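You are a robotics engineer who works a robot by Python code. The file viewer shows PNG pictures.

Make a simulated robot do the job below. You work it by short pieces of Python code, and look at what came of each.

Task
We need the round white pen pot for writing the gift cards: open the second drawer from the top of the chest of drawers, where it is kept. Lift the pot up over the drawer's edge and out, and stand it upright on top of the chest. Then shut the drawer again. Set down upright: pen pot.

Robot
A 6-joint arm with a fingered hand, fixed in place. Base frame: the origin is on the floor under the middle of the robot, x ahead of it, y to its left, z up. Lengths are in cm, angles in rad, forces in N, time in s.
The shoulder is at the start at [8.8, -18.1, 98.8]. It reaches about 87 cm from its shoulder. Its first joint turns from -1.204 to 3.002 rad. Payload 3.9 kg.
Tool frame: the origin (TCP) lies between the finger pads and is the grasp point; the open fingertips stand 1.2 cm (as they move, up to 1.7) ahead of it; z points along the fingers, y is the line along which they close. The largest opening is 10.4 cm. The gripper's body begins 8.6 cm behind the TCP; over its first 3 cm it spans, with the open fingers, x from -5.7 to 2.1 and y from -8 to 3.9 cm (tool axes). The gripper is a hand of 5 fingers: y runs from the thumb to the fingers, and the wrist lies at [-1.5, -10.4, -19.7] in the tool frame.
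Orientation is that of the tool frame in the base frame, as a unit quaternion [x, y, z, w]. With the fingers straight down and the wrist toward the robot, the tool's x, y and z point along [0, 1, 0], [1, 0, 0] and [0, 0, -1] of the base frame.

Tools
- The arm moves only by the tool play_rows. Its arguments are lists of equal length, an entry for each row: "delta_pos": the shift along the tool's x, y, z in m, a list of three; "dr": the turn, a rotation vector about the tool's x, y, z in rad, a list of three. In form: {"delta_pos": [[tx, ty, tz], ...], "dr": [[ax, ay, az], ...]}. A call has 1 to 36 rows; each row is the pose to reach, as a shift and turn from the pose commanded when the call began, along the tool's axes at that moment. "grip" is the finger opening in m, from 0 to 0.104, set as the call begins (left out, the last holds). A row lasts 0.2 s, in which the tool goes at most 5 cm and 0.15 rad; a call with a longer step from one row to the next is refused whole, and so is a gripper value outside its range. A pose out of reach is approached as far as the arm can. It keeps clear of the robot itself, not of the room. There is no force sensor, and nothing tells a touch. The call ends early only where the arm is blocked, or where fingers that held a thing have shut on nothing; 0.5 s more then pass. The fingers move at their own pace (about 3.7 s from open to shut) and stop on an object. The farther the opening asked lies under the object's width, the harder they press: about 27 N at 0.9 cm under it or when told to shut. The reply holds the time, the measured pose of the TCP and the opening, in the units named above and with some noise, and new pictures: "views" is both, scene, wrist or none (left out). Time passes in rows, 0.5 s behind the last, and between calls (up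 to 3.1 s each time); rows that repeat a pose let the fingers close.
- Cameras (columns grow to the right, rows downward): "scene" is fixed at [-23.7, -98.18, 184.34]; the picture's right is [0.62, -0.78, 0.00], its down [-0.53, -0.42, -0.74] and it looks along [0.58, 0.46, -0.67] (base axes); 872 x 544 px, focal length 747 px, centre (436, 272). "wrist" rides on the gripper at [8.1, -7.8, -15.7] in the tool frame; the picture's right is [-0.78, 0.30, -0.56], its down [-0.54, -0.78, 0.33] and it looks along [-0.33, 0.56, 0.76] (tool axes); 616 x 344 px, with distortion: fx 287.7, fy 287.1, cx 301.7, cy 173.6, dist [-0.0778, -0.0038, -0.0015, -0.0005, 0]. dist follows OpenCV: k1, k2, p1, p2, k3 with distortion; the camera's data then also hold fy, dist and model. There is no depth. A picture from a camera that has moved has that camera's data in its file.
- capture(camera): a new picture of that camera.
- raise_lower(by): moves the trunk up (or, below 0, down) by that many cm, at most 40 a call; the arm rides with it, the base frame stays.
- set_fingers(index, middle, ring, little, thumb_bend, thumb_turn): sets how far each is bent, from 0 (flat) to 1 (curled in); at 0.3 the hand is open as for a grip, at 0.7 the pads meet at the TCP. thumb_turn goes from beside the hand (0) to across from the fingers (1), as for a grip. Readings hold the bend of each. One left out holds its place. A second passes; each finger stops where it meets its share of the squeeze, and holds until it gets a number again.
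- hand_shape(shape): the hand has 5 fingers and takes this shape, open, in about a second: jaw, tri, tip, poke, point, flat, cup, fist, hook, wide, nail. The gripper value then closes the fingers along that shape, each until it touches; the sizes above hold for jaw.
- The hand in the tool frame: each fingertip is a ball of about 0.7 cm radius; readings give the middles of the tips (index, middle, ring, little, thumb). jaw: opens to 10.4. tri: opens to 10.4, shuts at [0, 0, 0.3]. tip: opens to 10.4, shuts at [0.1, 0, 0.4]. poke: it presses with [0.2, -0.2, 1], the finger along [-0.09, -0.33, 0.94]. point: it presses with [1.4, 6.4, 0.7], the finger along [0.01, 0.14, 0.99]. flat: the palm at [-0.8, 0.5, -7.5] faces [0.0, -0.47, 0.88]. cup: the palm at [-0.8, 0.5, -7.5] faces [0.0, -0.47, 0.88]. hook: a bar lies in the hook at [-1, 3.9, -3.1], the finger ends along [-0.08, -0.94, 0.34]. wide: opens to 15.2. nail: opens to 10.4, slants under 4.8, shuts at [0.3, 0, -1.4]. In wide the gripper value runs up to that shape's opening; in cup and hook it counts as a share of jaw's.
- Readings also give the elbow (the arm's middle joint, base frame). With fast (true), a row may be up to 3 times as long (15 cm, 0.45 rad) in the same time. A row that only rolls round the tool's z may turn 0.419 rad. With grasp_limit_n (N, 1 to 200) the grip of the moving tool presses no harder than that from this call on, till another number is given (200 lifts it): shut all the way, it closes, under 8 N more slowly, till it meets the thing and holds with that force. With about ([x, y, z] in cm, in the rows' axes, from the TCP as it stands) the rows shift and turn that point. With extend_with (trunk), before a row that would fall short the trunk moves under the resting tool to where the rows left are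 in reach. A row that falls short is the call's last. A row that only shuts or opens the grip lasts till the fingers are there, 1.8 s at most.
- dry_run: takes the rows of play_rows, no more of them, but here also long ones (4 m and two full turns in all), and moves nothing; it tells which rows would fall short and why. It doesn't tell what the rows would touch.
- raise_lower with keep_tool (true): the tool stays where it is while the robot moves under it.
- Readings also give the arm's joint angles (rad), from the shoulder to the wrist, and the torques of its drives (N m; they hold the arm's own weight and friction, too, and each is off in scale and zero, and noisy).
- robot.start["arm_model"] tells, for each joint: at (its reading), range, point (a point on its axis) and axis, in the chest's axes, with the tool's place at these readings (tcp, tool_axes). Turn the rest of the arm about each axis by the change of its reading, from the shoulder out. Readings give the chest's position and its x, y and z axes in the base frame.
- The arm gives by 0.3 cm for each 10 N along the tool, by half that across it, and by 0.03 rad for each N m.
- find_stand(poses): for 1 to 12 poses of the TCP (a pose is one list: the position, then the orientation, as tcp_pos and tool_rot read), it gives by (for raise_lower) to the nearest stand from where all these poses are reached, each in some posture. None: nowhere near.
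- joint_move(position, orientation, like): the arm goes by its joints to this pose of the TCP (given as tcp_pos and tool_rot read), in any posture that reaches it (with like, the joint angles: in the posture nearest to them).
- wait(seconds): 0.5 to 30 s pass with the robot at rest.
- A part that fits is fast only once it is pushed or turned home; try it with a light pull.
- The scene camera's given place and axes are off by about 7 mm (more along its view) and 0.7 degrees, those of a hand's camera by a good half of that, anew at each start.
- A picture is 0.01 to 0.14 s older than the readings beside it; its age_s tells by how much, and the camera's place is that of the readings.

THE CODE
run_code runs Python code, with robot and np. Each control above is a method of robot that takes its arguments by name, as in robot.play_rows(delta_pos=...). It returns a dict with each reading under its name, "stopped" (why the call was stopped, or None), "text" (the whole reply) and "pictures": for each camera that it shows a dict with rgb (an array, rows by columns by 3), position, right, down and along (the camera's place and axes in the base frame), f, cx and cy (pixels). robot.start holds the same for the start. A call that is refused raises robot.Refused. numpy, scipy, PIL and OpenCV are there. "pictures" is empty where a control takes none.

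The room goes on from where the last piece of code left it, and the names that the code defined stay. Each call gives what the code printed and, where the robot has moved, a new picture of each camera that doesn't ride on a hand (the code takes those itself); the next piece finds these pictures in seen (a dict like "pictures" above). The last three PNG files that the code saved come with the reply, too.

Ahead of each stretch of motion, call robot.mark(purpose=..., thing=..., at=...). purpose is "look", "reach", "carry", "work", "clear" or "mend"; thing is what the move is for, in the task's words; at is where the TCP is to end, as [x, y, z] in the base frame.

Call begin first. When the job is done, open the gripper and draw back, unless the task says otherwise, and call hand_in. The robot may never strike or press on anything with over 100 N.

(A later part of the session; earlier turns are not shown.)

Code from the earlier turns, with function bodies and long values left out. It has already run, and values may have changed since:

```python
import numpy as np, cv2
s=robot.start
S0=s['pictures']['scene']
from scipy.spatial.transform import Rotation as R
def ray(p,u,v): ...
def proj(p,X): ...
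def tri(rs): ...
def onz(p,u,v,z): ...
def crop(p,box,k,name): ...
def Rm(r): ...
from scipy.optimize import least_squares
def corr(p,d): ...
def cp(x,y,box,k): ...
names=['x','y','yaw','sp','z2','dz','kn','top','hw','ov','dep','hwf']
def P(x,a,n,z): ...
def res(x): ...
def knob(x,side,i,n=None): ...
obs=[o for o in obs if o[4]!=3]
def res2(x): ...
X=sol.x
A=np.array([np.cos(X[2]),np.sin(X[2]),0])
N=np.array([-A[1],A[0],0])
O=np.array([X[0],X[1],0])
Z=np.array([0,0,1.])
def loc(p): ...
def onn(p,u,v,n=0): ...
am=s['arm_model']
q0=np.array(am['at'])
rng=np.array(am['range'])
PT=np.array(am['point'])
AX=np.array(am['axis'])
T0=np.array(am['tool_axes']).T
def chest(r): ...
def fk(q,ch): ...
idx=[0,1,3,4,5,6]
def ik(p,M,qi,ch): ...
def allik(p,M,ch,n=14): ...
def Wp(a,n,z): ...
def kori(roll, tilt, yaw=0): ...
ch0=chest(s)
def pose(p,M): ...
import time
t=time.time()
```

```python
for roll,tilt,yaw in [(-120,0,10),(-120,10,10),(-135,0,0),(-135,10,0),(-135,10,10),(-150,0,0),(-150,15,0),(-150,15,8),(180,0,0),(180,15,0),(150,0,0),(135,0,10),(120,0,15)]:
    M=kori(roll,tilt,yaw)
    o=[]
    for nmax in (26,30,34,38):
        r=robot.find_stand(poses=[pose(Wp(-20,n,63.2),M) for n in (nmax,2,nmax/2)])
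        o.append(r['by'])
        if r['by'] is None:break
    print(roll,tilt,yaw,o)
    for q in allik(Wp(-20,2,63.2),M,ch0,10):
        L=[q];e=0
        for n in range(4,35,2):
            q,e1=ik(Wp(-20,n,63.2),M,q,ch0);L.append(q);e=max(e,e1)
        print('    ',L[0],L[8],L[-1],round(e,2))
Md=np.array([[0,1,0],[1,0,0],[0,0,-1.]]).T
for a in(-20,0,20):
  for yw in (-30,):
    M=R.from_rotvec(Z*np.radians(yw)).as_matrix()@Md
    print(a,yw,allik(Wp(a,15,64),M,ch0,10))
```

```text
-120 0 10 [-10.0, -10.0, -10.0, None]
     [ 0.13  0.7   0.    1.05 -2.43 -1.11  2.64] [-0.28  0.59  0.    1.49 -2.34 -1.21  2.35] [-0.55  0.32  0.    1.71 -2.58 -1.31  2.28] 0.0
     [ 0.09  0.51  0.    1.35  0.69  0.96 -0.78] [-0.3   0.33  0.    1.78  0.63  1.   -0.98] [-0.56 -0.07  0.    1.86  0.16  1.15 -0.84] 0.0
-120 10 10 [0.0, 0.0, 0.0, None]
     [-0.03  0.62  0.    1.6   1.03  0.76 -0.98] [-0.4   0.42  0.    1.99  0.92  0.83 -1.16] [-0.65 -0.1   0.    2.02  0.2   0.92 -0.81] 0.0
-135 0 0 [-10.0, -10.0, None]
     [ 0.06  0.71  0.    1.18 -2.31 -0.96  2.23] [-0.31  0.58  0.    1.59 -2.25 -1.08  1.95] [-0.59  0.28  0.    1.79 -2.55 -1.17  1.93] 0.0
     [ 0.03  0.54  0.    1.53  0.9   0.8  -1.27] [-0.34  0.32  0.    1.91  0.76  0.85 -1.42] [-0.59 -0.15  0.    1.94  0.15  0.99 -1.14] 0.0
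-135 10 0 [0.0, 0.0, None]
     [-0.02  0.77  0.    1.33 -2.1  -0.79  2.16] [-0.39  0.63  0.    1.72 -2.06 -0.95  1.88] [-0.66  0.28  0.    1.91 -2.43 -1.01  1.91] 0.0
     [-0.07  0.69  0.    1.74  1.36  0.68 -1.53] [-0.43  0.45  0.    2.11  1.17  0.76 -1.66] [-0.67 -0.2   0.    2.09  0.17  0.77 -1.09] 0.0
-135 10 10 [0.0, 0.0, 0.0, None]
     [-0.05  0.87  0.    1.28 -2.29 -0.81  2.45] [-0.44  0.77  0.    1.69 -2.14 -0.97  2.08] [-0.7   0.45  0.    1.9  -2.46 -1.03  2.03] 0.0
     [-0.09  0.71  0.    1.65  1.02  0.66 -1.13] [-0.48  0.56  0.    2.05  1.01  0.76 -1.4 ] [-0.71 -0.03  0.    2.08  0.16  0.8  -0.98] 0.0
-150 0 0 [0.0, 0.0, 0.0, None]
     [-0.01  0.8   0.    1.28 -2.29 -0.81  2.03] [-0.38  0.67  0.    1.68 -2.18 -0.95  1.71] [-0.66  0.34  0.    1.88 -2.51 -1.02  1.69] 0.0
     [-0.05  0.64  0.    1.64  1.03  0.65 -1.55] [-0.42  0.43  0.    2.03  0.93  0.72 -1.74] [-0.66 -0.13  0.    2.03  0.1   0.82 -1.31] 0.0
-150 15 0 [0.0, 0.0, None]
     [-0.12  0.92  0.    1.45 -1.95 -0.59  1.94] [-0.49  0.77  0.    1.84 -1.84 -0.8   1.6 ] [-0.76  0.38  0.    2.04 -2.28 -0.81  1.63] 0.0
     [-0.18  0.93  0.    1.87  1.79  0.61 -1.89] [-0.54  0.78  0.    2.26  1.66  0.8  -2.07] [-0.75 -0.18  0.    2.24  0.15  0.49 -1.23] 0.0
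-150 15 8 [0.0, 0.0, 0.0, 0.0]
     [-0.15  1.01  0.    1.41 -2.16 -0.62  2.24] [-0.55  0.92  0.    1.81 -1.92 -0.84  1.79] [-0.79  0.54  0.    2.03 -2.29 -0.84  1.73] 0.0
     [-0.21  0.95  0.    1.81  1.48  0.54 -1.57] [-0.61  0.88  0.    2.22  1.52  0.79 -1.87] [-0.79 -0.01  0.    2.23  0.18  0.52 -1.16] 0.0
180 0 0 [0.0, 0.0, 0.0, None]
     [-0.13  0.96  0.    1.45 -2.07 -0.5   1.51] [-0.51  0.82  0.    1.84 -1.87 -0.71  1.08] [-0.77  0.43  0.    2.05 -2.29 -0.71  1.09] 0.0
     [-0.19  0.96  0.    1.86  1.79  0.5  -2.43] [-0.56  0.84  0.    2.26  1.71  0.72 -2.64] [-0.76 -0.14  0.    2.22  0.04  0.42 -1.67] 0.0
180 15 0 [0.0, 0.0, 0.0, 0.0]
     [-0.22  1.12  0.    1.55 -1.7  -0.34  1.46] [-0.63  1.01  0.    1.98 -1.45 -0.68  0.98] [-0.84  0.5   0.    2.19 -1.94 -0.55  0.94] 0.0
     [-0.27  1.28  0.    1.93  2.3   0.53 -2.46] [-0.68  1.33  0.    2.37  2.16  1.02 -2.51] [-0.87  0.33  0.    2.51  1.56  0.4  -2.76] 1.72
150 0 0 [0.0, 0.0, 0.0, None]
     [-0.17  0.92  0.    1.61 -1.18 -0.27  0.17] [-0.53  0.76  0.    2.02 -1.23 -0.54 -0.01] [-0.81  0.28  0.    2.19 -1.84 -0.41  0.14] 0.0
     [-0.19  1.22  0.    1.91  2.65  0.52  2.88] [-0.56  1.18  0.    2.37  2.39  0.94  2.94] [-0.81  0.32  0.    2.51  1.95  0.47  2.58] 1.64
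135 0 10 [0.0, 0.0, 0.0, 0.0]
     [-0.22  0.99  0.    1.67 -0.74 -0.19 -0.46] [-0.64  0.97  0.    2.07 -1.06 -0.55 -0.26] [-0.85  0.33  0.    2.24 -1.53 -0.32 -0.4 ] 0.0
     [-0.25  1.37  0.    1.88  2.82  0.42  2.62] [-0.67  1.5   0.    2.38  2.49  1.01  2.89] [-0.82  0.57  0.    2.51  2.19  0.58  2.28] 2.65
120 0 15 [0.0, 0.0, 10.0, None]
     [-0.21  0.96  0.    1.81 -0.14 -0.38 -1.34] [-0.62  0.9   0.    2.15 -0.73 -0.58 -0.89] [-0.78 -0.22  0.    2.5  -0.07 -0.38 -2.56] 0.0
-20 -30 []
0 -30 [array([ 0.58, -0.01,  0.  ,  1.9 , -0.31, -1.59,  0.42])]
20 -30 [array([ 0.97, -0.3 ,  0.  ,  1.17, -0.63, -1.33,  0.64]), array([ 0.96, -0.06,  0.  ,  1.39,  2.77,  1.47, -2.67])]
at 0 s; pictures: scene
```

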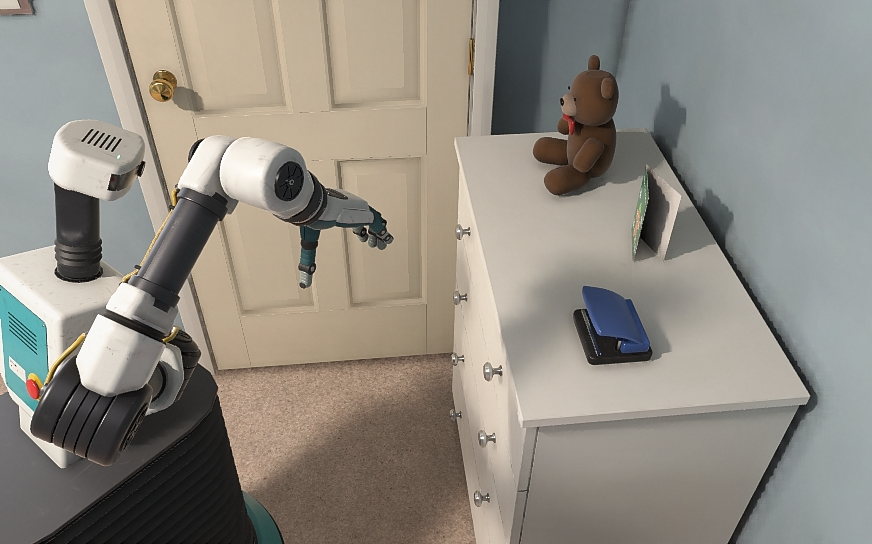

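```python
qs=np.array(s['joint angles'])
HP=np.array([[0,0,0],[0.6,7,1],[-5,7,0],[0,-6.8,1],[8.1,-7.8,-15.7],[2.4,6,-6],[-5.8,6,-6]])
def sim(qa,qb,ch,v=True):
    pa=fk(qa,ch)[0];pb=fk(qb,ch)[0];d=(pb-pa)/np.linalg.norm(pb-pa);dev=0;mn=99
    for t in np.linspace(0,1,11):
        p,M,pts=fk(qa+(qb-qa)*t,ch);H=np.array([loc(h) for h in HP@M.T+p])
        dv=np.linalg.norm(np.cross(p-pa,d));dev=max(dev,dv);mn=min(mn,H[:,1].min())
        if v:print('  %.1f'%t,loc(p),'minn %.1f dev %.1f'%(H[:,1].min(),dv),'el',loc(pts[3]),'wr',loc(pts[5]))
    return dev,mn
for ori in [(-165,8,4),(-150,12,8),(-120,10,12),(-90,15,25)]:
    M=kori(*ori)
    print(ori,[robot.find_stand(poses=[pose(Wp(-20,n,63.2),M)])['by'] for n in (30,32,34,36,38)])
    for q in allik(Wp(-20,14,63.2),M,ch0,10):
        print(q,sim(qs,q,ch0,ori[0]==-165))
```

```text
(-165, 8, 4) [0.0, 0.0, 0.0, 0.0, -10.0]
  0.0 [-27.77  26.71 118.45] minn 18.2 dev 0.0 el [-52.29  52.87 119.86] wr [-36.17  33.05 138.18]
  0.1 [-28.85  15.64 116.71] minn 7.1 dev 10.5 el [-51.2   46.31 119.43] wr [-33.54  25.99 135.97]
  0.2 [-29.38   5.94 114.44] minn -2.2 dev 19.5 el [-49.94  40.37 117.4 ] wr [-30.65  19.86 131.9 ]
  0.3 [-29.22  -1.91 111.45] minn -9.2 dev 26.5 el [-48.78  35.46 113.95] wr [-27.84  15.03 125.98]
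  0.4 [-28.35  -7.52 107.6 ] minn -13.8 dev 31.1 el [-47.97  31.88 109.36] wr [-25.46  11.82 118.44]
  0.5 [-26.84 -10.58 102.72] minn -16.4 dev 32.9 el [-47.66  29.87 104.04] wr [-23.79  10.47 109.62]
  0.6 [-24.86 -10.93  96.71] minn -16.0 dev 31.8 el [-47.95  29.57  98.47] wr [-23.08  11.12  99.98]
  0.7 [-22.71  -8.52  89.56] minn -12.6 dev 27.9 el [-48.84  30.98  93.14] wr [-23.49  13.82  90.06]
  0.8 [-20.82  -3.43  81.36] minn -6.5 dev 21.1 el [-50.22  34.    88.53] wr [-25.12  18.5   80.48]
  0.9 [-19.73   4.17  72.4 ] minn 2.3 dev 11.7 el [-51.91  38.4   85.04] wr [-27.94  24.97  71.83]
  1.0 [-20.   14.   63.2] minn 12.8 dev 0.0 el [-53.67  43.87  82.97] wr [-31.82  32.92  64.7 ]
[-0.47  0.95  0.    1.74 -1.9  -0.75  1.54] (np.float64(32.89303663727382), np.float64(-16.3713548783718))
  0.0 [-27.77  26.71 118.45] minn 18.2 dev 0.0 el [-52.29  52.87 119.86] wr [-36.17  33.05 138.18]
  0.1 [-22.01  19.61 113.95] minn 11.9 dev 7.7 el [-51.1   46.24 119.51] wr [-31.94  25.33 133.15]
  0.2 [-16.35  14.02 108.  ] minn 7.5 dev 13.8 el [-49.77  40.25 117.52] wr [-28.18  19.05 126.3 ]
  0.3 [-11.24  10.1  101.13] minn 5.1 dev 18.3 el [-48.57  35.3  114.05] wr [-25.2   14.5  118.04]
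  0.4 [-7.11  7.76 93.93] minn 4.1 dev 21.1 el [-47.77  31.73 109.43] wr [-23.21  11.9  108.9 ]
  0.5 [-4.37  6.75 86.88] minn 4.3 dev 22.2 el [-47.53  29.77 104.09] wr [-22.32  11.31  99.43]
  0.6 [-3.34  6.74 80.38] minn 4.0 dev 21.5 el [-47.94  29.56  98.53] wr [-22.54  12.67  90.2 ]
  0.7 [-4.3   7.46 74.62] minn 4.5 dev 19.1 el [-48.98  31.09  93.27] wr [-23.79  15.82  81.74]
  0.8 [-7.44  8.79 69.73] minn 5.9 dev 14.7 el [-50.54  34.23  88.81] wr [-25.91  20.48  74.48]
  0.9 [-12.75  10.87  65.85] minn 8.6 dev 8.3 el [-52.42  38.75  85.57] wr [-28.67  26.31  68.74]
  1.0 [-20.   14.   63.2] minn 12.8 dev 0.0 el [-54.34  44.3   83.85] wr [-31.81  32.93  64.71]
[-0.53  0.96  0.    2.16  1.65  0.75 -2.16] (np.float64(22.17609071164375), np.float64(3.970225214637133))
(-150, 12, 8) [0.0, 0.0, 0.0, 0.0, 0.0]
[-0.45  0.94  0.    1.7  -1.98 -0.83  1.88] (np.float64(33.60913959580094), np.float64(-16.810133382116295))
[-0.51  0.88  0.    2.1   1.45  0.75 -1.78] (np.float64(22.594844762279774), np.float64(1.7417513066220847))
(-120, 10, 12) [0.0, 0.0, 0.0, 0.0, None]
[-0.34  0.53  0.    1.91  0.99  0.84 -1.12] (np.float64(25.96193381743919), np.float64(-5.148164214689363))
(-90, 15, 25) [0.0, 0.0, 0.0, None, None]
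[-0.33  0.54  0.    1.92  1.11  0.89 -0.67] (np.float64(25.940507760464815), np.float64(-5.544664271822212))
at 0 s; pictures: scene
```

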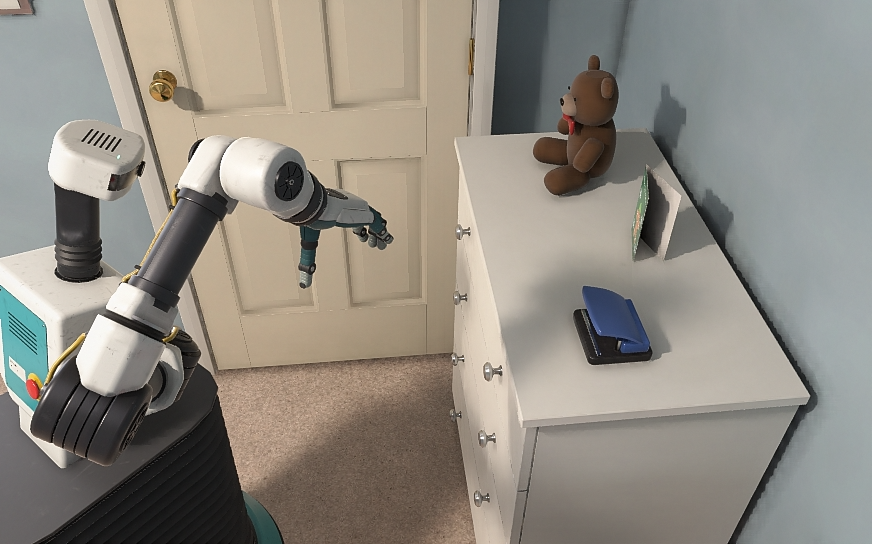

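```python
from scipy.spatial.transform import Slerp
def jac(q,ch):
    p,M,_=fk(q,ch);J=[]
    for i in idx:
        d=q.copy();d[i]+=1e-4;p2,M2,_=fk(d,ch)
        J.append(np.r_[(p2-p)/30,R.from_matrix(M2@M.T).as_rotvec()]/1e-4)
    return np.array(J).T
MK=kori(-165,8,4);Ppre=Wp(-20,12,63.2)
qk,_=ik(Ppre,MK,[-0.47,0.95,0,1.74,-1.9,-0.75,1.54],ch0)
print(np.linalg.det(jac(qs,ch0)),np.linalg.det(jac(qk,ch0)))
sg=np.sign(np.linalg.det(jac(qk,ch0)))
def cost(v,pr=False):
    q=np.zeros(7);q[idx]=v
    F=[fk(qs+(q-qs)*t,ch0) for t in np.linspace(0,1,9)]
    Pp=np.array([f[0] for f in F]);d=Pp[-1]-Pp[0]
    tt=np.clip((Pp-Pp[0])@d/(d@d),0,1)
    dev=np.linalg.norm(Pp-Pp[0]-tt[:,None]*d,axis=1).max()
    L=np.linalg.norm(np.diff(Pp,axis=0),axis=1).sum()+np.linalg.norm(Pp[-1]-Ppre)
    Ms=[f[1] for f in F]+[MK]
    rot=sum(R.from_matrix(a.T@b).magnitude() for a,b in zip(Ms,Ms[1:]))
    mn=min(((HP@f[1].T+f[0]-O)@N).min() for f in F)
    dt=sg*np.linalg.det(jac(q,ch0))
    jl=np.abs(q-qs).sum()+np.abs(qk-q).sum()
    if pr:print(q,loc(Pp[-1]),'L',L,'rot',rot,'dev',dev,'mn',mn,'det',dt,'jl',jl)
    return L+8*rot+3*jl+5*max(0,dev-13)**2+5*max(0,12-mn)**2+2000*max(0,.25-dt)**2+200*max(0,q[5]+.45)**2+200*max(0,q[1]-1.25)**2
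from scipy.optimize import minimize
cands=[]
for v0 in ([-.3,1.1,2.2,-1,-1.2,1],[0,1.1,2.3,0,-1.4,.5],[-.7,1,2.2,-1.5,-.8,1.3]):
    so=minimize(cost,v0,method='SLSQP',bounds=[(a+.12,b-.12) for a,b in rng[idx]],options=dict(maxiter=60))
    cost(so.x,True);cands.append(so.x)
```

```text
0.7075769968775378 -0.5288892056459862
[ 1.08  1.3   0.    2.15  1.86 -1.89  0.17] [-15.25  20.17  94.99] L 62.232192437838194 rot 2.253670855117255 dev 4.2378979373429235 mn 11.925938133663312 det 0.24806099689541505 jl 11.189926034447645
[ 1.08  1.3   0.    2.15  1.86 -1.89  0.17] [-15.25  20.17  94.99] L 62.230848714927745 rot 2.253805810225858 dev 4.237055994242846 mn 11.926811227819897 det 0.24806907340012002 jl 11.18981168428139
[ 1.08  1.3   0.    2.15  1.86 -1.89  0.17] [-15.25  20.17  94.99] L 62.23129244703611 rot 2.2536376996705823 dev 4.237542466293342 mn 11.926446949493725 det 0.24801948871729476 jl 11.189981836380621
at 0 s; pictures: none, as the robot has not moved
```

```python
def cont(q,pb,Mb,ch,n=16,v=True):
    pa,Ma,_=fk(q,ch);sl=Slerp([0,1],R.from_matrix([Ma,Mb]));em=0;dm=9
    for t in np.linspace(0,1,n+1)[1:]:
        q,e=ik(pa+(pb-pa)*t,sl(t).as_matrix(),q,ch);em=max(e,em);dt=np.linalg.det(jac(q,ch));dm=min(dm,sg*dt)
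        if v:print(q,round(e,2),round(dt,2))
    return q,em,dm
q=np.zeros(7);q[idx]=cands[0]
cont(q,Ppre,MK,ch0)
print('reverse from qk towards start')
cont(qk,np.array(s['tcp_pos']),Rm(s),ch0)
```

```text
[ 0.8   1.69  0.    2.22  1.93 -1.42  0.02] 0.49 0.0
[ 0.76  1.65  0.    2.27  1.79 -1.41  0.04] 2.17 0.0
[ 0.71  1.6   0.    2.33  1.63 -1.41  0.06] 3.77 0.0
[ 0.65  1.52  0.    2.39  1.44 -1.42  0.1 ] 5.23 0.0
[ 0.57  1.41  0.    2.46  1.2  -1.47  0.12] 6.43 0.0
[ 0.45  1.27  0.    2.51  0.92 -1.52  0.1 ] 7.21 -0.0
[ 0.3   1.17  0.    2.51  0.66 -1.45  0.04] 7.66 -0.0
[ 0.08  1.12  0.    2.51  0.35 -1.29  0.05] 7.62 0.0
[-0.13  1.07  0.    2.51  0.03 -1.15  0.11] 7.04 0.0
[-0.28  1.05  0.    2.46 -0.22 -1.    0.21] 6.45 0.0
[-0.43  1.13  0.    2.32 -0.54 -0.84  0.51] 5.7 0.0
[-0.6   1.32  0.    2.16 -0.93 -0.86  1.01] 4.55 0.0
[-0.72  1.44  0.    2.04 -1.16 -0.96  1.31] 2.78 0.0
[-0.79  1.49  0.    1.94 -1.29 -1.04  1.45] 0.6 0.0
[-0.55  1.14  0.    1.82 -1.62 -0.77  1.46] 0.0 -0.31
[-0.42  0.97  0.    1.7  -1.9  -0.73  1.59] 0.0 -0.53
reverse from qk towards start
[-0.63  1.22  0.    1.87 -1.53 -0.9   1.47] 0.0 -0.25
[-0.82  1.48  0.    2.   -1.26 -1.18  1.44] 2.13 0.0
[-0.75  1.4   0.    2.15 -1.13 -1.17  1.27] 4.94 0.0
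[-0.6   1.23  0.    2.35 -0.92 -1.12  0.93] 7.15 0.0
[-0.4   1.01  0.    2.51 -0.66 -1.13  0.53] 8.45 0.0
[-0.31  1.04  0.    2.51 -0.54 -1.18  0.53] 10.57 0.01
[ 0.07  1.01  0.    2.51 -0.11 -1.37  0.28] 13.17 -0.0
[ 0.79  0.86  0.    2.51  0.44 -2.01 -0.02] 13.21 -0.05
[ 1.05  1.26  0.    2.51  1.11 -2.    0.34] 12.08 -0.01
[ 1.21  1.5   0.    2.51  1.45 -1.9   0.48] 9.94 -0.0
[ 1.34  1.6   0.    2.51  1.63 -1.88  0.55] 7.53 0.0
[ 1.44  1.65  0.    2.42  1.76 -1.89  0.54] 5.13 0.0
[ 1.52  1.67  0.    2.32  1.86 -1.92  0.53] 2.48 0.0
[ 1.45  1.9   0.    2.23  2.   -1.74  0.46] 0.0 0.12
[ 1.21  2.31  0.    2.05  2.29 -1.47  0.28] 0.0 0.43
[ 1.08  2.48  0.    1.86  2.49 -1.47  0.18] 0.0 0.69
at 0 s; pictures: none, as the robot has not moved
```

```python
def bez(qa,qc,qb,n): return [(1-t)**2*qa+2*t*(1-t)*qc+t*t*qb for t in np.linspace(0,1,n)]
def full(v):
    q=np.zeros(7);q[idx]=v;return q
AXn=AX/np.maximum(np.linalg.norm(AX,axis=1,keepdims=True),1e-9)
KX=[np.array([[0,-a[2],a[1]],[a[2],0,-a[0]],[-a[1],a[0],0]]) for a in AXn];KX2=[k@k for k in KX];I3=np.eye(3);TCP0=np.array(am['tcp'])
def fk2(q,ch):
    c,C=ch;Rr=C;t=c;pts=np.zeros((7,3));ax=np.zeros((7,3))
    for i in range(7):
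        pts[i]=Rr@PT[i]+t;ax[i]=Rr@AXn[i]
        if i==2: continue
        d=q[i]-q0[i];Ri=I3+np.sin(d)*KX[i]+(1-np.cos(d))*KX2[i]
        t=t+Rr@(PT[i]-Ri@PT[i]);Rr=Rr@Ri
    p=Rr@TCP0+t
    J=np.c_[np.cross(ax[idx],p-pts[idx])/30,ax[idx]].T
    return p,Rr@T0,pts,np.linalg.det(J)
def fk(q,ch): return fk2(q,ch)[:3]
def ang(a,b): return np.arccos(np.clip((np.trace(a.T@b)-1)/2,-1,1))
def cost(v,pr=False):
    q=full(v[:6]);qc=full(v[6:])
    Q1=[qs+(q-qs)*t for t in np.linspace(0,1,8)];Q2=bez(q,qc,qk,10)
    F1=[fk2(x,ch0) for x in Q1];F2=[fk2(x,ch0) for x in Q2]
    Pp=np.array([f[0] for f in F1]);d=Pp[-1]-Pp[0]
    tt=np.clip((Pp-Pp[0])@d/(d@d),0,1)
    dev=np.linalg.norm(Pp-Pp[0]-tt[:,None]*d,axis=1).max()
    F=F1+F2[1:];PP=np.array([f[0] for f in F])
    L=np.linalg.norm(np.diff(PP,axis=0),axis=1).sum()
    rot=sum(ang(a[1],b[1]) for a,b in zip(F,F[1:]))
    mn=np.array([((HP@f[1].T+f[0]-O)@N).min() for f in F])
    lim=np.r_[[15]*8,[10]*9]
    dt=np.array([sg*f[3] for f in F2])
    jl=np.linalg.norm(np.diff(np.array(Q1+Q2),axis=0),axis=1).sum()
    if pr:
        print('L',L,'rot',rot,'dev',dev,'jl',jl)
        for x,f,m in zip(Q1+Q2[1:],F,mn):print(x,loc(f[0]),round(m,1),round(f[3],2))
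    return L+8*rot+3*jl+5*max(0,dev-11)**2+5*(np.maximum(0,lim-mn)**2).sum()+2000*(np.maximum(0,.33-dt)**2).sum()+300*max(0,-1.75-q[5])**2
v0=np.r_[[.6,.8,2.2,.5,-1.5,.3],[0,.6,2.1,-.8,-1,.8]]
so=minimize(cost,v0,method='SLSQP',bounds=[(a+.12,b-.12) for a,b in rng[idx]]*2,options=dict(maxiter=100))
cost(so.x,True);V=so.x
```

```text
L 88.02687022448538 rot 3.772068876575451 dev 3.8631028538187473 jl 7.140963727273567
[ 1.08  2.51  0.    1.86  2.51 -1.47  0.17] [-27.77  26.71 118.45] 18.2 0.71
[ 1.05  2.34  0.    1.89  2.47 -1.51  0.1 ] [-26.64  24.84 114.05] 16.2 0.55
[ 1.02  2.17  0.    1.93  2.43 -1.55  0.03] [-25.19  23.54 109.58] 15.0 0.39
[ 0.99  2.    0.    1.96  2.39 -1.6  -0.03] [-23.47  22.83 105.14] 14.8 0.23
[ 0.96  1.83  0.    1.99  2.35 -1.64 -0.1 ] [-21.52  22.73 100.78] 15.5 0.07
[ 0.92  1.67  0.    2.03  2.31 -1.68 -0.17] [-19.37  23.23  96.6 ] 17.1 -0.07
[ 0.89  1.5   0.    2.06  2.27 -1.72 -0.24] [-17.07  24.32  92.68] 19.4 -0.21
[ 0.86  1.33  0.    2.1   2.23 -1.77 -0.31] [-14.66  25.98  89.1 ] 22.4 -0.32
[ 0.57  1.02  0.    2.15  1.62 -1.51 -0.49] [-6.15 21.38 75.9 ] 17.9 -0.39
[ 0.32  0.77  0.    2.18  1.04 -1.29 -0.57] [-4.17 18.19 66.49] 14.7 -0.42
[ 0.11  0.6   0.    2.18  0.5  -1.1  -0.56] [-7.93 15.95 60.89] 11.3 -0.43
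[-0.07  0.49  0.    2.16  0.   -0.95 -0.44] [-14.21  15.09  58.91] 9.8 -0.38
[-0.21  0.45  0.    2.12 -0.45 -0.83 -0.23] [-19.56  15.27  59.6 ] 10.0 -0.32
[-0.32  0.48  0.    2.05 -0.88 -0.75  0.08] [-22.25  15.71  61.23] 11.0 -0.32
[-0.39  0.57  0.    1.96 -1.26 -0.71  0.48] [-22.5   15.76  62.35] 12.2 -0.39
[-0.42  0.74  0.    1.84 -1.6  -0.7   0.99] [-21.45  14.77  62.66] 12.5 -0.49
[-0.42  0.97  0.    1.7  -1.9  -0.73  1.59] [-20.   12.   63.2] 10.8 -0.53
at 0 s; pictures: none, as the robot has not moved
```

```python
def cost(v,pr=False):
    q=full(v[:6]);qc=full(v[6:])
    Q1=[qs+(q-qs)*t for t in np.linspace(0,1,10)];Q2=bez(q,qc,qk,10)
    F1=[fk2(x,ch0) for x in Q1];F2=[fk2(x,ch0) for x in Q2]
    Pp=np.array([f[0] for f in F1]);d=Pp[-1]-Pp[0]
    tt=np.clip((Pp-Pp[0])@d/(d@d),0,1)
    dev=np.linalg.norm(Pp-Pp[0]-tt[:,None]*d,axis=1).max()
    F=F1+F2[1:];PP=np.array([f[0] for f in F])
    L=np.linalg.norm(np.diff(PP,axis=0),axis=1).sum()
    rot=sum(ang(a[1],b[1]) for a,b in zip(F,F[1:]))
    mn=np.array([((HP@f[1].T+f[0]-O)@N).min() for f in F])
    lim=np.r_[[12]*10,[8]*9]
    dt=np.array([sg*f[3] for f in F2])
    jl=np.linalg.norm(np.diff(np.array(Q1+Q2),axis=0),axis=1).sum()
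    c=L+18*rot+2*jl+5*max(0,dev-15)**2+5*(np.maximum(0,lim-mn)**2).sum()+3000*(np.maximum(0,.28-dt)**2).sum()+300*max(0,-1.8-q[5])**2
    if pr: print(c,'L',L,'rot',rot,'dev',dev,'jl',jl,q,loc(Pp[-1]))
    if pr==2:
        for x,f,m in zip(Q1+Q2[1:],F,mn):print(x,loc(f[0]),round(m,1),round(f[3],2))
    return c
print(ang(Rm(s),MK))
sols=[]
for v0 in (V,np.r_[[-.2,.7,2.3,-.5,-1.1,.3],[-.3,.8,2.0,-1.2,-.9,1]],np.r_[[.3,.8,2.3,.5,-1.5,.3],[0,.8,2.1,-.7,-1,.8]],np.r_[[-.6,.9,2.2,-1.4,-1.,1.],[-.5,.9,2.0,-1.6,-.9,1.3]]):
    so=minimize(cost,v0,method='SLSQP',bounds=[(a+.12,b-.12) for a,b in rng[idx]]*2,options=dict(maxiter=120))
    cost(so.x,1);sols.append((so.fun,so.x))
V=min(sols,key=lambda a:a[0])[1];cost(V,2)
```

```text
1.52792535884516
148.8690417657672 L 83.56992957203279 rot 2.820692070602717 dev 4.728647118610512 jl 6.701379848498473 [ 0.97  1.24  0.    2.19  1.84 -1.82  0.23] [-12.55  22.04  91.  ]
148.86904178430888 L 83.56898471329944 rot 2.8207318560275882 dev 4.7286531786924355 jl 6.701447222414856 [ 0.97  1.24  0.    2.19  1.84 -1.82  0.23] [-12.55  22.04  91.  ]
148.86904178539598 L 83.56992994858741 rot 2.8206794330459863 dev 4.728763383258795 jl 6.701461712176703 [ 0.97  1.24  0.    2.19  1.84 -1.82  0.23] [-12.55  22.04  91.  ]
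148.86904171543233 L 83.56994454839581 rot 2.8206866543625218 dev 4.728646427482725 jl 6.7014165935803325 [ 0.97  1.24  0.    2.19  1.84 -1.82  0.23] [-12.55  22.04  91.  ]
148.86904171543233 L 83.56994454839581 rot 2.8206866543625218 dev 4.728646427482725 jl 6.7014165935803325 [ 0.97  1.24  0.    2.19  1.84 -1.82  0.23] [-12.55  22.04  91.  ]
[ 1.08  2.51  0.    1.86  2.51 -1.47  0.17] [-27.77  26.71 118.45] 18.2 0.71
[ 1.07  2.37  0.    1.9   2.43 -1.51  0.18] [-27.33  24.82 115.06] 16.2 0.58
[ 1.06  2.22  0.    1.93  2.36 -1.55  0.18] [-26.5   23.23 111.65] 14.4 0.45
[ 1.04  2.08  0.    1.97  2.28 -1.59  0.19] [-25.32  21.96 108.27] 13.1 0.32
[ 1.03  1.94  0.    2.01  2.21 -1.63  0.2 ] [-23.81  21.04 104.95] 12.3 0.19
[ 1.02  1.8   0.    2.04  2.14 -1.66  0.2 ] [-21.99  20.48 101.75] 11.9 0.07
[ 1.01  1.66  0.    2.08  2.06 -1.7   0.21] [-19.92  20.3   98.71] 11.9 -0.03
[ 0.99  1.52  0.    2.12  1.99 -1.74  0.22] [-17.62  20.5   95.87] 12.4 -0.13
[ 0.98  1.38  0.    2.16  1.92 -1.78  0.23] [-15.15  21.08  93.29] 13.4 -0.21
[ 0.97  1.24  0.    2.19  1.84 -1.82  0.23] [-12.55  22.04  91.  ] 14.7 -0.27
[ 0.63  1.01  0.    2.23  1.34 -1.55  0.02] [-6.03 18.37 79.42] 11.7 -0.3
[ 0.34  0.83  0.    2.24  0.86 -1.32 -0.1 ] [-5.57 16.01 70.07] 9.7 -0.32
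[ 0.1   0.7   0.    2.23  0.4  -1.13 -0.12] [-9.69 14.6  63.86] 8.0 -0.33
[-0.1   0.62  0.    2.19 -0.03 -0.97 -0.06] [-15.5   14.22  61.01] 7.8 -0.31
[-0.26  0.59  0.    2.14 -0.45 -0.85  0.09] [-20.24  14.57  60.72] 8.7 -0.27
[-0.37  0.61  0.    2.06 -0.85 -0.76  0.33] [-22.62  15.07  61.51] 10.1 -0.28
[-0.43  0.68  0.    1.96 -1.22 -0.71  0.66] [-22.8  15.2  62.2] 11.5 -0.35
[-0.45  0.8   0.    1.84 -1.57 -0.7   1.08] [-21.67  14.4   62.53] 12.2 -0.45
[-0.42  0.97  0.    1.7  -1.9  -0.73  1.59] [-20.   12.   63.2] 10.8 -0.53
at 0 s; pictures: none, as the robot has not moved
```

```python
def show(r):
    global last
    last=r
    print('t',r['time'],'stopped',r['stopped'],'loc',loc(r['tcp_pos']),'err',np.array(r['tcp_pos'])-cmdP,'angerr %.3f'%ang(Rm(r),cmdM),'open',r['opening'])
    print(' q',r['joint angles'],'tau',r['joint torques']);print(' bend',r['bend'],'tips',r['fingertips'])
def rows(ps):
    return dict(delta_pos=[(cmdM.T@(p-cmdP)/100).tolist() for p,M in ps],dr=[R.from_matrix(cmdM.T@M).as_rotvec().tolist() for p,M in ps])
def play(ps,**k):
    global cmdP,cmdM
    r=robot.play_rows(**rows(ps),**k)
    cmdP,cmdM=np.array(ps[-1][0]),np.array(ps[-1][1])
    show(r)
    if r['stopped']: print(r['text'])
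    return r
def resample(ps,step=3.5,rs=.12,ease=True):
    Pp=np.array([p for p,M in ps]);Ms=[M for p,M in ps]
    d=np.maximum(np.linalg.norm(np.diff(Pp,axis=0),axis=1)/step,[ang(a,b)/rs for a,b in zip(Ms,Ms[1:])])+1e-6
    S=np.r_[0,np.cumsum(d)];n=int(np.ceil(S[-1]+(1 if ease else 0)))
    w=np.ones(n)
    if ease and n>2: w[0]=w[-1]=.5
    T=np.minimum(np.cumsum(w)/w.sum()*S[-1],S[-1]);sl=Slerp(S,R.from_matrix(Ms))
    return [(np.array([np.interp(t,S,Pp[:,k]) for k in range(3)]),sl(t).as_matrix()) for t in T]
qm=full(V[:6]);pm,Mm,_=fk(qm,ch0)
robot.mark(purpose='reach',thing='knob of the second drawer',at=Wp(-20,2.3,63.2).tolist())
r=robot.joint_move(position=pm.tolist(),orientation=R.from_matrix(Mm).as_quat().tolist(),like=qm.tolist())
cmdP,cmdM=pm,Mm;show(r);print(r['text'])
path=resample([fk(q,ch0)[:2] for q in bez(qm,full(V[6:]),qk,60)],3.5,.1)
print(len(path),robot.dry_run(**rows(path))['text'])
```

```text
t 4.1 stopped None loc [-12.6   22.06  91.05] err [-0.05 -0.01  0.05] angerr 0.007 open 10.35
 q [0.981, 1.243, 0.0, 2.208, 1.848, -1.824, 0.25] tau [8.8, 8.71, -0.36, -0.66, -0.5, 0.56, 0.0]
 bend [0.3, 0.3, 0.3, 0.3, 0.3, 0.97] tips [[0.59, 5.74, 0.32], [-1.14, 5.86, 0.4], [-2.84, 5.89, -0.05], [-4.28, 5.76, -1.9], [-0.06, -5.86, 0.23]]
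time: 4.1
tcp_pos: [42.13, -31.56, 91.05]
tool_rot: [0.436, 0.891, -0.059, -0.114]
opening: 10.35
shape: jaw
bend: [0.3, 0.3, 0.3, 0.3, 0.3, 0.97]
fingertips: [[0.59, 5.74, 0.32], [-1.14, 5.86, 0.4], [-2.84, 5.89, -0.05], [-4.28, 5.76, -1.9], [-0.06, -5.86, 0.23]]
joint angles: [0.981, 1.243, 0.0, 2.208, 1.848, -1.824, 0.25]
joint torques: [8.8, 8.71, -0.36, -0.66, -0.5, 0.56, 0.0]
elbow: [17.82, -49.49, 92.27]
trunk travel left (down, up): [-11.4, 34.3]
chest position: [5.19, -0.46, 99.79]
chest axes: [[0.9532, 0.0011, -0.3023], [0.0, 1.0, 0.0036], [0.3023, -0.0035, 0.9532]]
25 every row is in reach
fingertips at the last pose, as now bent (base frame): [[48.1, -39.9, 64.1], [48.1, -40.3, 65.7], [47.7, -40.6, 67.4], [46.0, -39.9, 69.0], [40.2, -48.2, 61.7]]
at 4 s; pictures: scene
```

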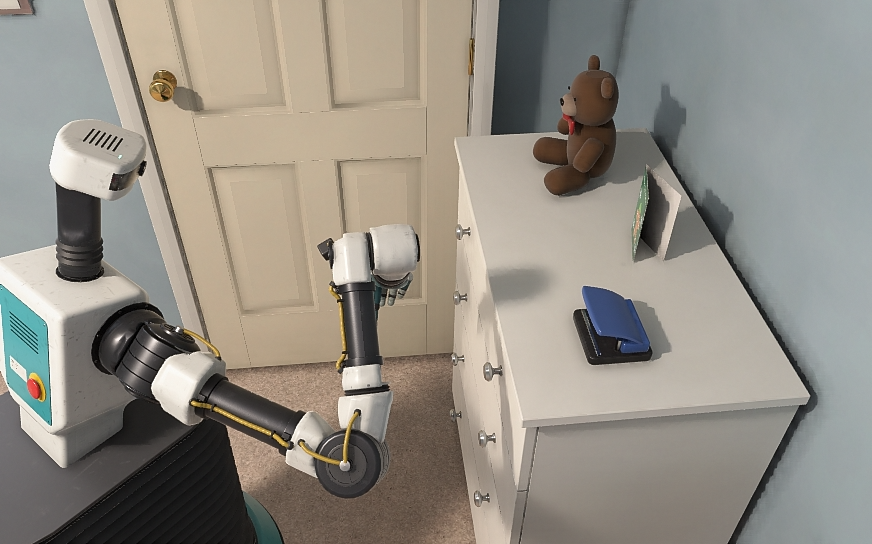

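```python
W1=robot.capture(camera='wrist')['pictures']['wrist'];r1=last
r=play(path,grip=0.06)
W2=robot.capture(camera='wrist')['pictures']['wrist'];S2=robot.capture(camera='scene')['pictures']['scene'];r2=r
crop(W1,(0,0,616,344),2,'a.png');crop(W2,(0,0,616,344),2,'b.png');crop(S2,(380,380,520,500),8,'c.png')
for Wx in (W1,W2): print((proj(corr(Wx,X[18:24]),[knob(X,sd_,i) for sd_ in(-1,1) for i in(1,2,3,4)])+.5)*2)
```

```text
t 9.5 stopped None loc [-20.06  12.03  63.21] err [-0.07 -0.02  0.01] angerr 0.005 open 6.1
 q [-0.438, 0.988, 0.0, 1.714, -1.881, -0.737, 1.567] tau [1.3, 8.5, -0.46, 3.13, 0.53, -0.95, 0.02]
 bend [0.47, 0.47, 0.47, 0.48, 0.46, 1.0] tips [[0.63, 3.64, 0.4], [-1.02, 3.61, 0.41], [-2.64, 3.89, 0.03], [-4.19, 3.65, -1.18], [0.02, -3.8, 0.23]]
[[825.6  711.66]
 [656.18 635.62]
 [573.75 596.55]
 [525.51 573.14]
 [904.11 131.86]
 [752.69 236.23]
 [661.34 299.16]
 [601.16 340.61]]
[[ 814.44  555.06]
 [ 490.82  498.87]
 [ -39.67  378.18]
 [5333.91  864.41]
 [ 760.21  115.49]
 [ 568.98   16.99]
 [ 305.55 -104.23]
 [  63.   -156.01]]
at 10 s; pictures: scene, a.png, b.png, c.png
```

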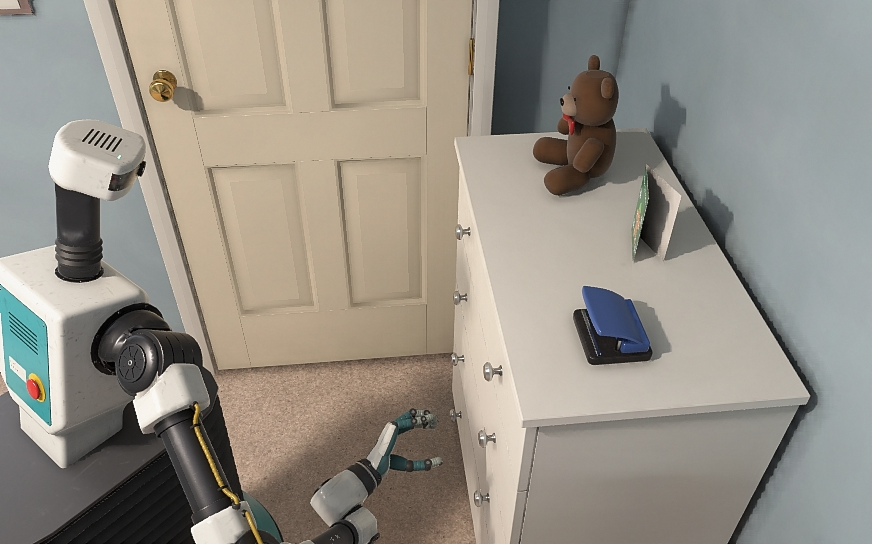

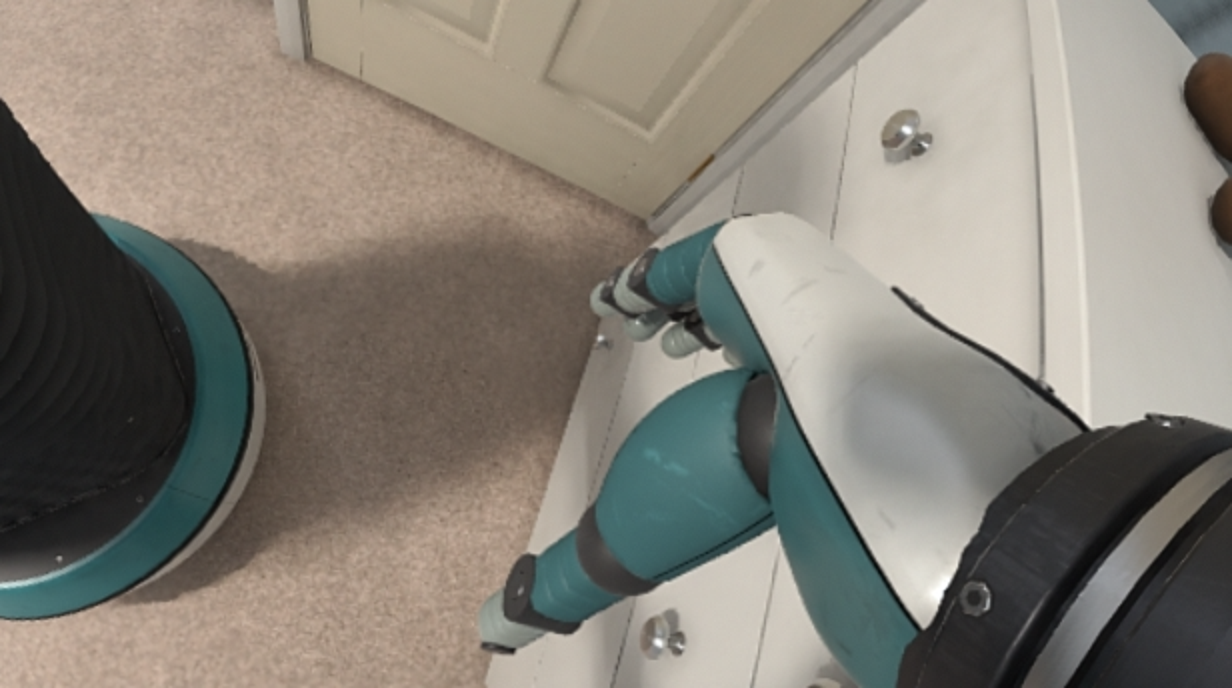

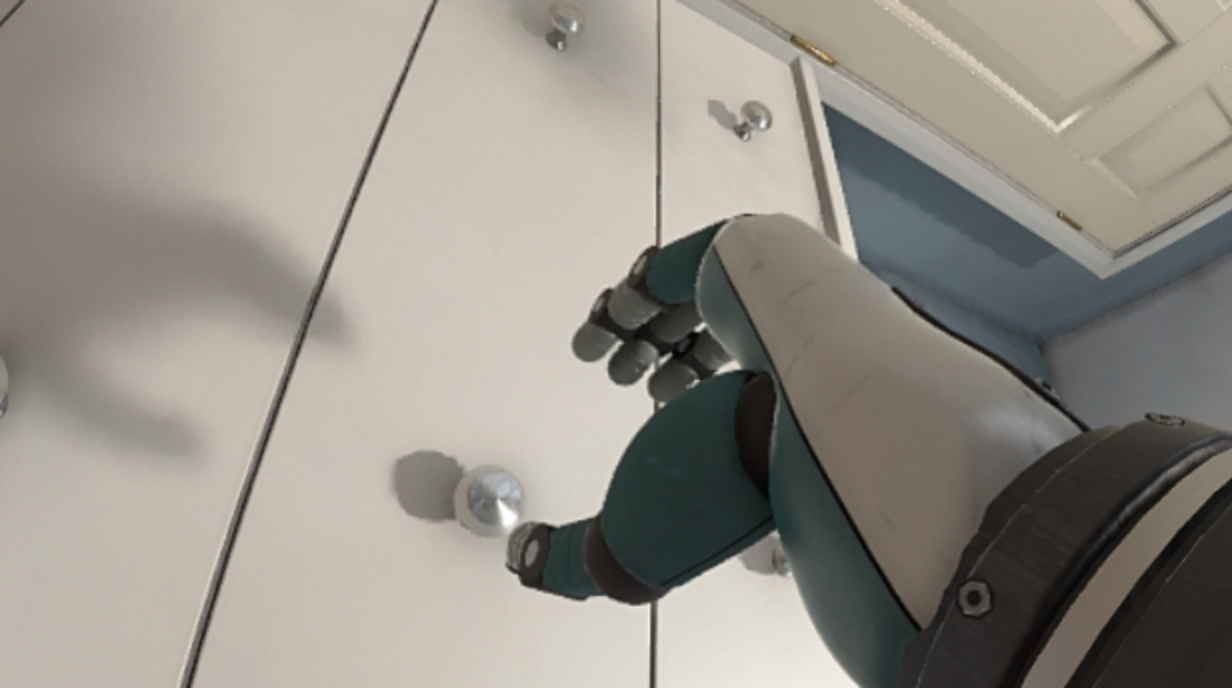

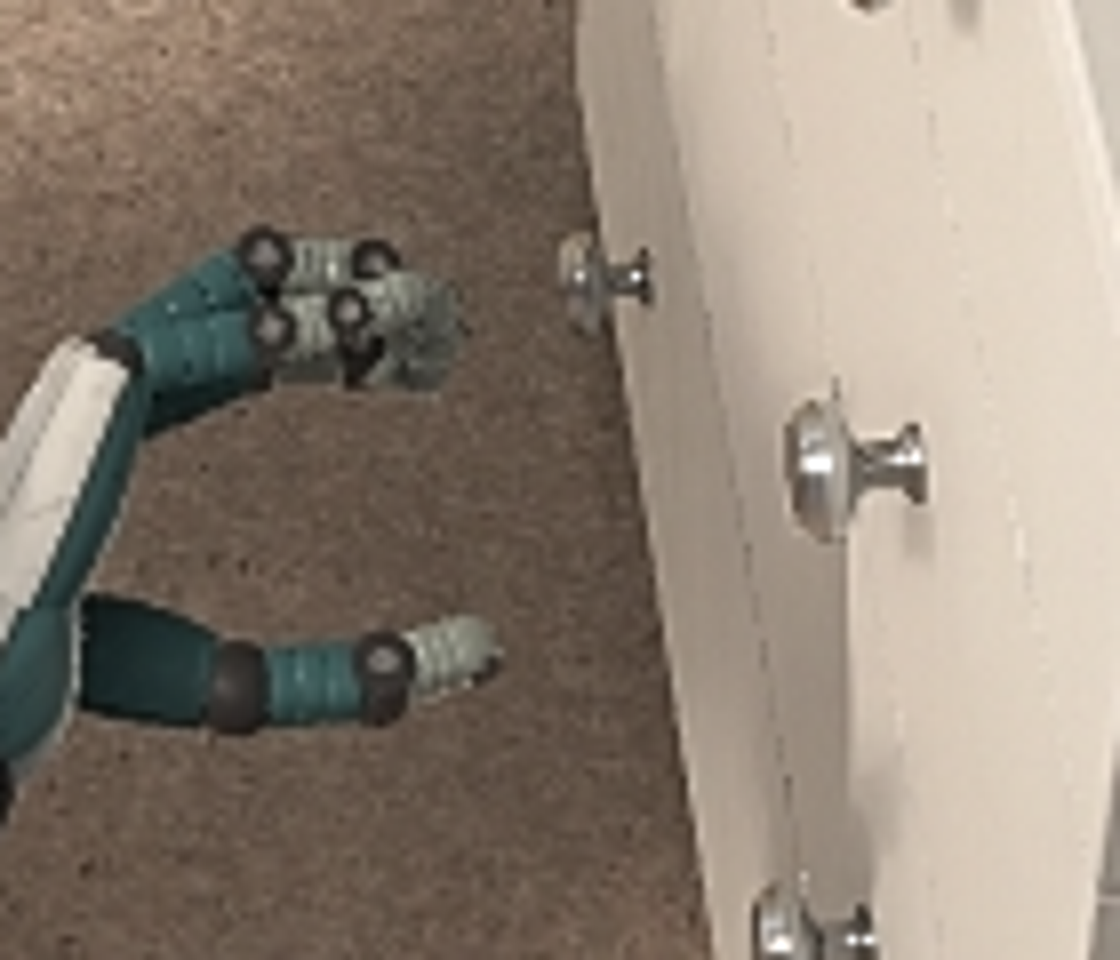

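```python
def c2(a,b): return cp(a,b,(0,0),2)
def tipsW(r): return np.array(r['fingertips'])@Rm(r).T+r['tcp_pos']
for Wx,side,i,n,uv in [(W1,1,1,None,(901,136)),(W1,-1,2,None,(655,638)),(W1,1,4,None,(600,342)),(W1,1,1,0,(923,144)),(W1,-1,2,0,(678,643)),(W2,-1,2,None,(490,500)),(W2,1,2,None,(566,17)),(W2,1,1,None,(757,115)),(W2,1,2,0,(555,42)),(W2,1,1,0,(741,133))]:
    obs.append((Wx,'w',lambda x,side=side,i=i,n=n:knob(x,side,i,n),c2(*uv),1.))
t2=tipsW(r2)
for t,uv in zip(t2[:3],[(591,344),(627,367),(668,385)]): obs.append((W2,'w',lambda x,t=t:t,c2(*uv),2.))
obs.append((S2,'s',lambda x:t2[4],cp(468,650,(380,380),8),.8))
sol=least_squares(res2,X,x_scale='jac');X=sol.x
sd=np.sqrt(np.diag(np.linalg.inv(sol.jac.T@sol.jac)))
for n,a,b in zip(names,X,sd):print(n,round(a,3),round(b,3))
print(X[12:24].round(3).tolist());print(res(X).round(1))
print('in old frame',loc(knob(X,-1,2)),loc(knob(X,1,2)))
W2c=corr(W2,X[18:24]);Sc=corr(S0,X[12:18])
d1=ray(W2c,*c2(454,500))[1];d2=ray(W2c,*c2(526,500))[1];print('dia',np.arccos(d1@d2)*np.linalg.norm(knob(X,-1,2)-W2c['position']))
print([loc(t)-loc(r2['tcp_pos']) for t in t2])
```

```text
x 66.63 0.105
y -38.378 0.082
yaw 0.781 0.002
sp 40.144 0.128
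z2 63.082 0.083
dz 19.874 0.083
kn 2.312 0.058
top 94.553 0.141
hw 39.879 0.164
ov 0.828 0.092
dep 43.912 0.151
hwf 38.5 1.0
[-0.325, -0.029, -0.237, 0.011, 0.003, -0.005, 0.577, 0.449, 0.092, -0.008, 0.007, -0.001]
[-0.7  0.1  0.5  0.2  0.5 -0.2 -0.5  0.1  0.2  0.2  0.9 -0.1  0.2  0.9 -0.1 -0.3  0.4 -0.2  0.7 -0.5 -0.6  0.2 -0.5 -0.6 -1.1  0.8 -0.3  0.4  0.8  0.1  0.1
 -0.2  0.   0.8 -0.2  0.5 -0.3 -0.2 -0.5 -0.1  0.1  0.  -0.1 -0.  -0.3  0.2  0.1 -0.3 -0.2  0.6  0.1  0.   0.1  0.3 -0.4 -0.1  0.8 -0.5  0.7  0.5  0.5 -0.1
  0.5  0.3  0.9 -1.5  0.2 -1.4  0.4 -0.8  0.5  1.9  0.5 -0.7 -0.4  0.2  0.3  0.4  0.3  0.3  0.4 -0.7  0.8 -0.1 -0.1 -0.1 -0.5  0.2 -0.7 -1.  -1.6 -0.  -0.7
 -0.1 -0.3  1.4  0.4 -0.6  1.9  1.5  0.2 -1.6  1.4 -0.2]
in old frame [-20.11   2.31  63.08] [20.03  2.21 63.08]
dia 3.2861374706669944
[array([ 3.7 , -0.18,  0.26]), array([ 3.27, -0.44,  1.83]), array([ 3.12, -0.3 ,  3.51]), array([2.42, 0.65, 5.1 ]), array([-3.65, -0.35, -1.01])]
at 10 s; pictures: none, as the robot has not moved
```

```python
A=np.array([np.cos(X[2]),np.sin(X[2]),0]);N=np.array([-A[1],A[0],0]);O=np.array([X[0],X[1],0])
KA,KZ=-X[3]/2,X[4]
Pg=Wp(KA,1.65,KZ)+0.15*MK[:,0]
ps=[(cmdP+(Pg-cmdP)*t,MK) for t in (.15,.4,.63,.82,.94,1)]
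r=play(ps)
def look(box=(400,380,540,500),k=8):
    global Wl,Sl
    Wl=robot.capture(camera='wrist')['pictures']['wrist'];Sl=robot.capture(camera='scene')['pictures']['scene']
    crop(Wl,(0,0,616,344),2,'w.png');crop(Sl,box,k,'s.png')
look()
```

```text
t 11.2 stopped None loc [-20.06   1.73  62.88] err [-0.06  0.02 -0.06] angerr 0.005 open 6.1
 q [-0.147, 1.007, 0.0, 1.433, -2.143, -0.565, 1.92] tau [3.95, 13.13, -0.19, 2.32, 0.8, -1.04, 0.09]
 bend [0.47, 0.47, 0.47, 0.48, 0.46, 1.0] tips [[0.63, 3.64, 0.4], [-1.02, 3.61, 0.41], [-2.64, 3.89, 0.03], [-4.19, 3.65, -1.18], [0.02, -3.8, 0.23]]
at 11 s; pictures: scene, w.png, s.png
```

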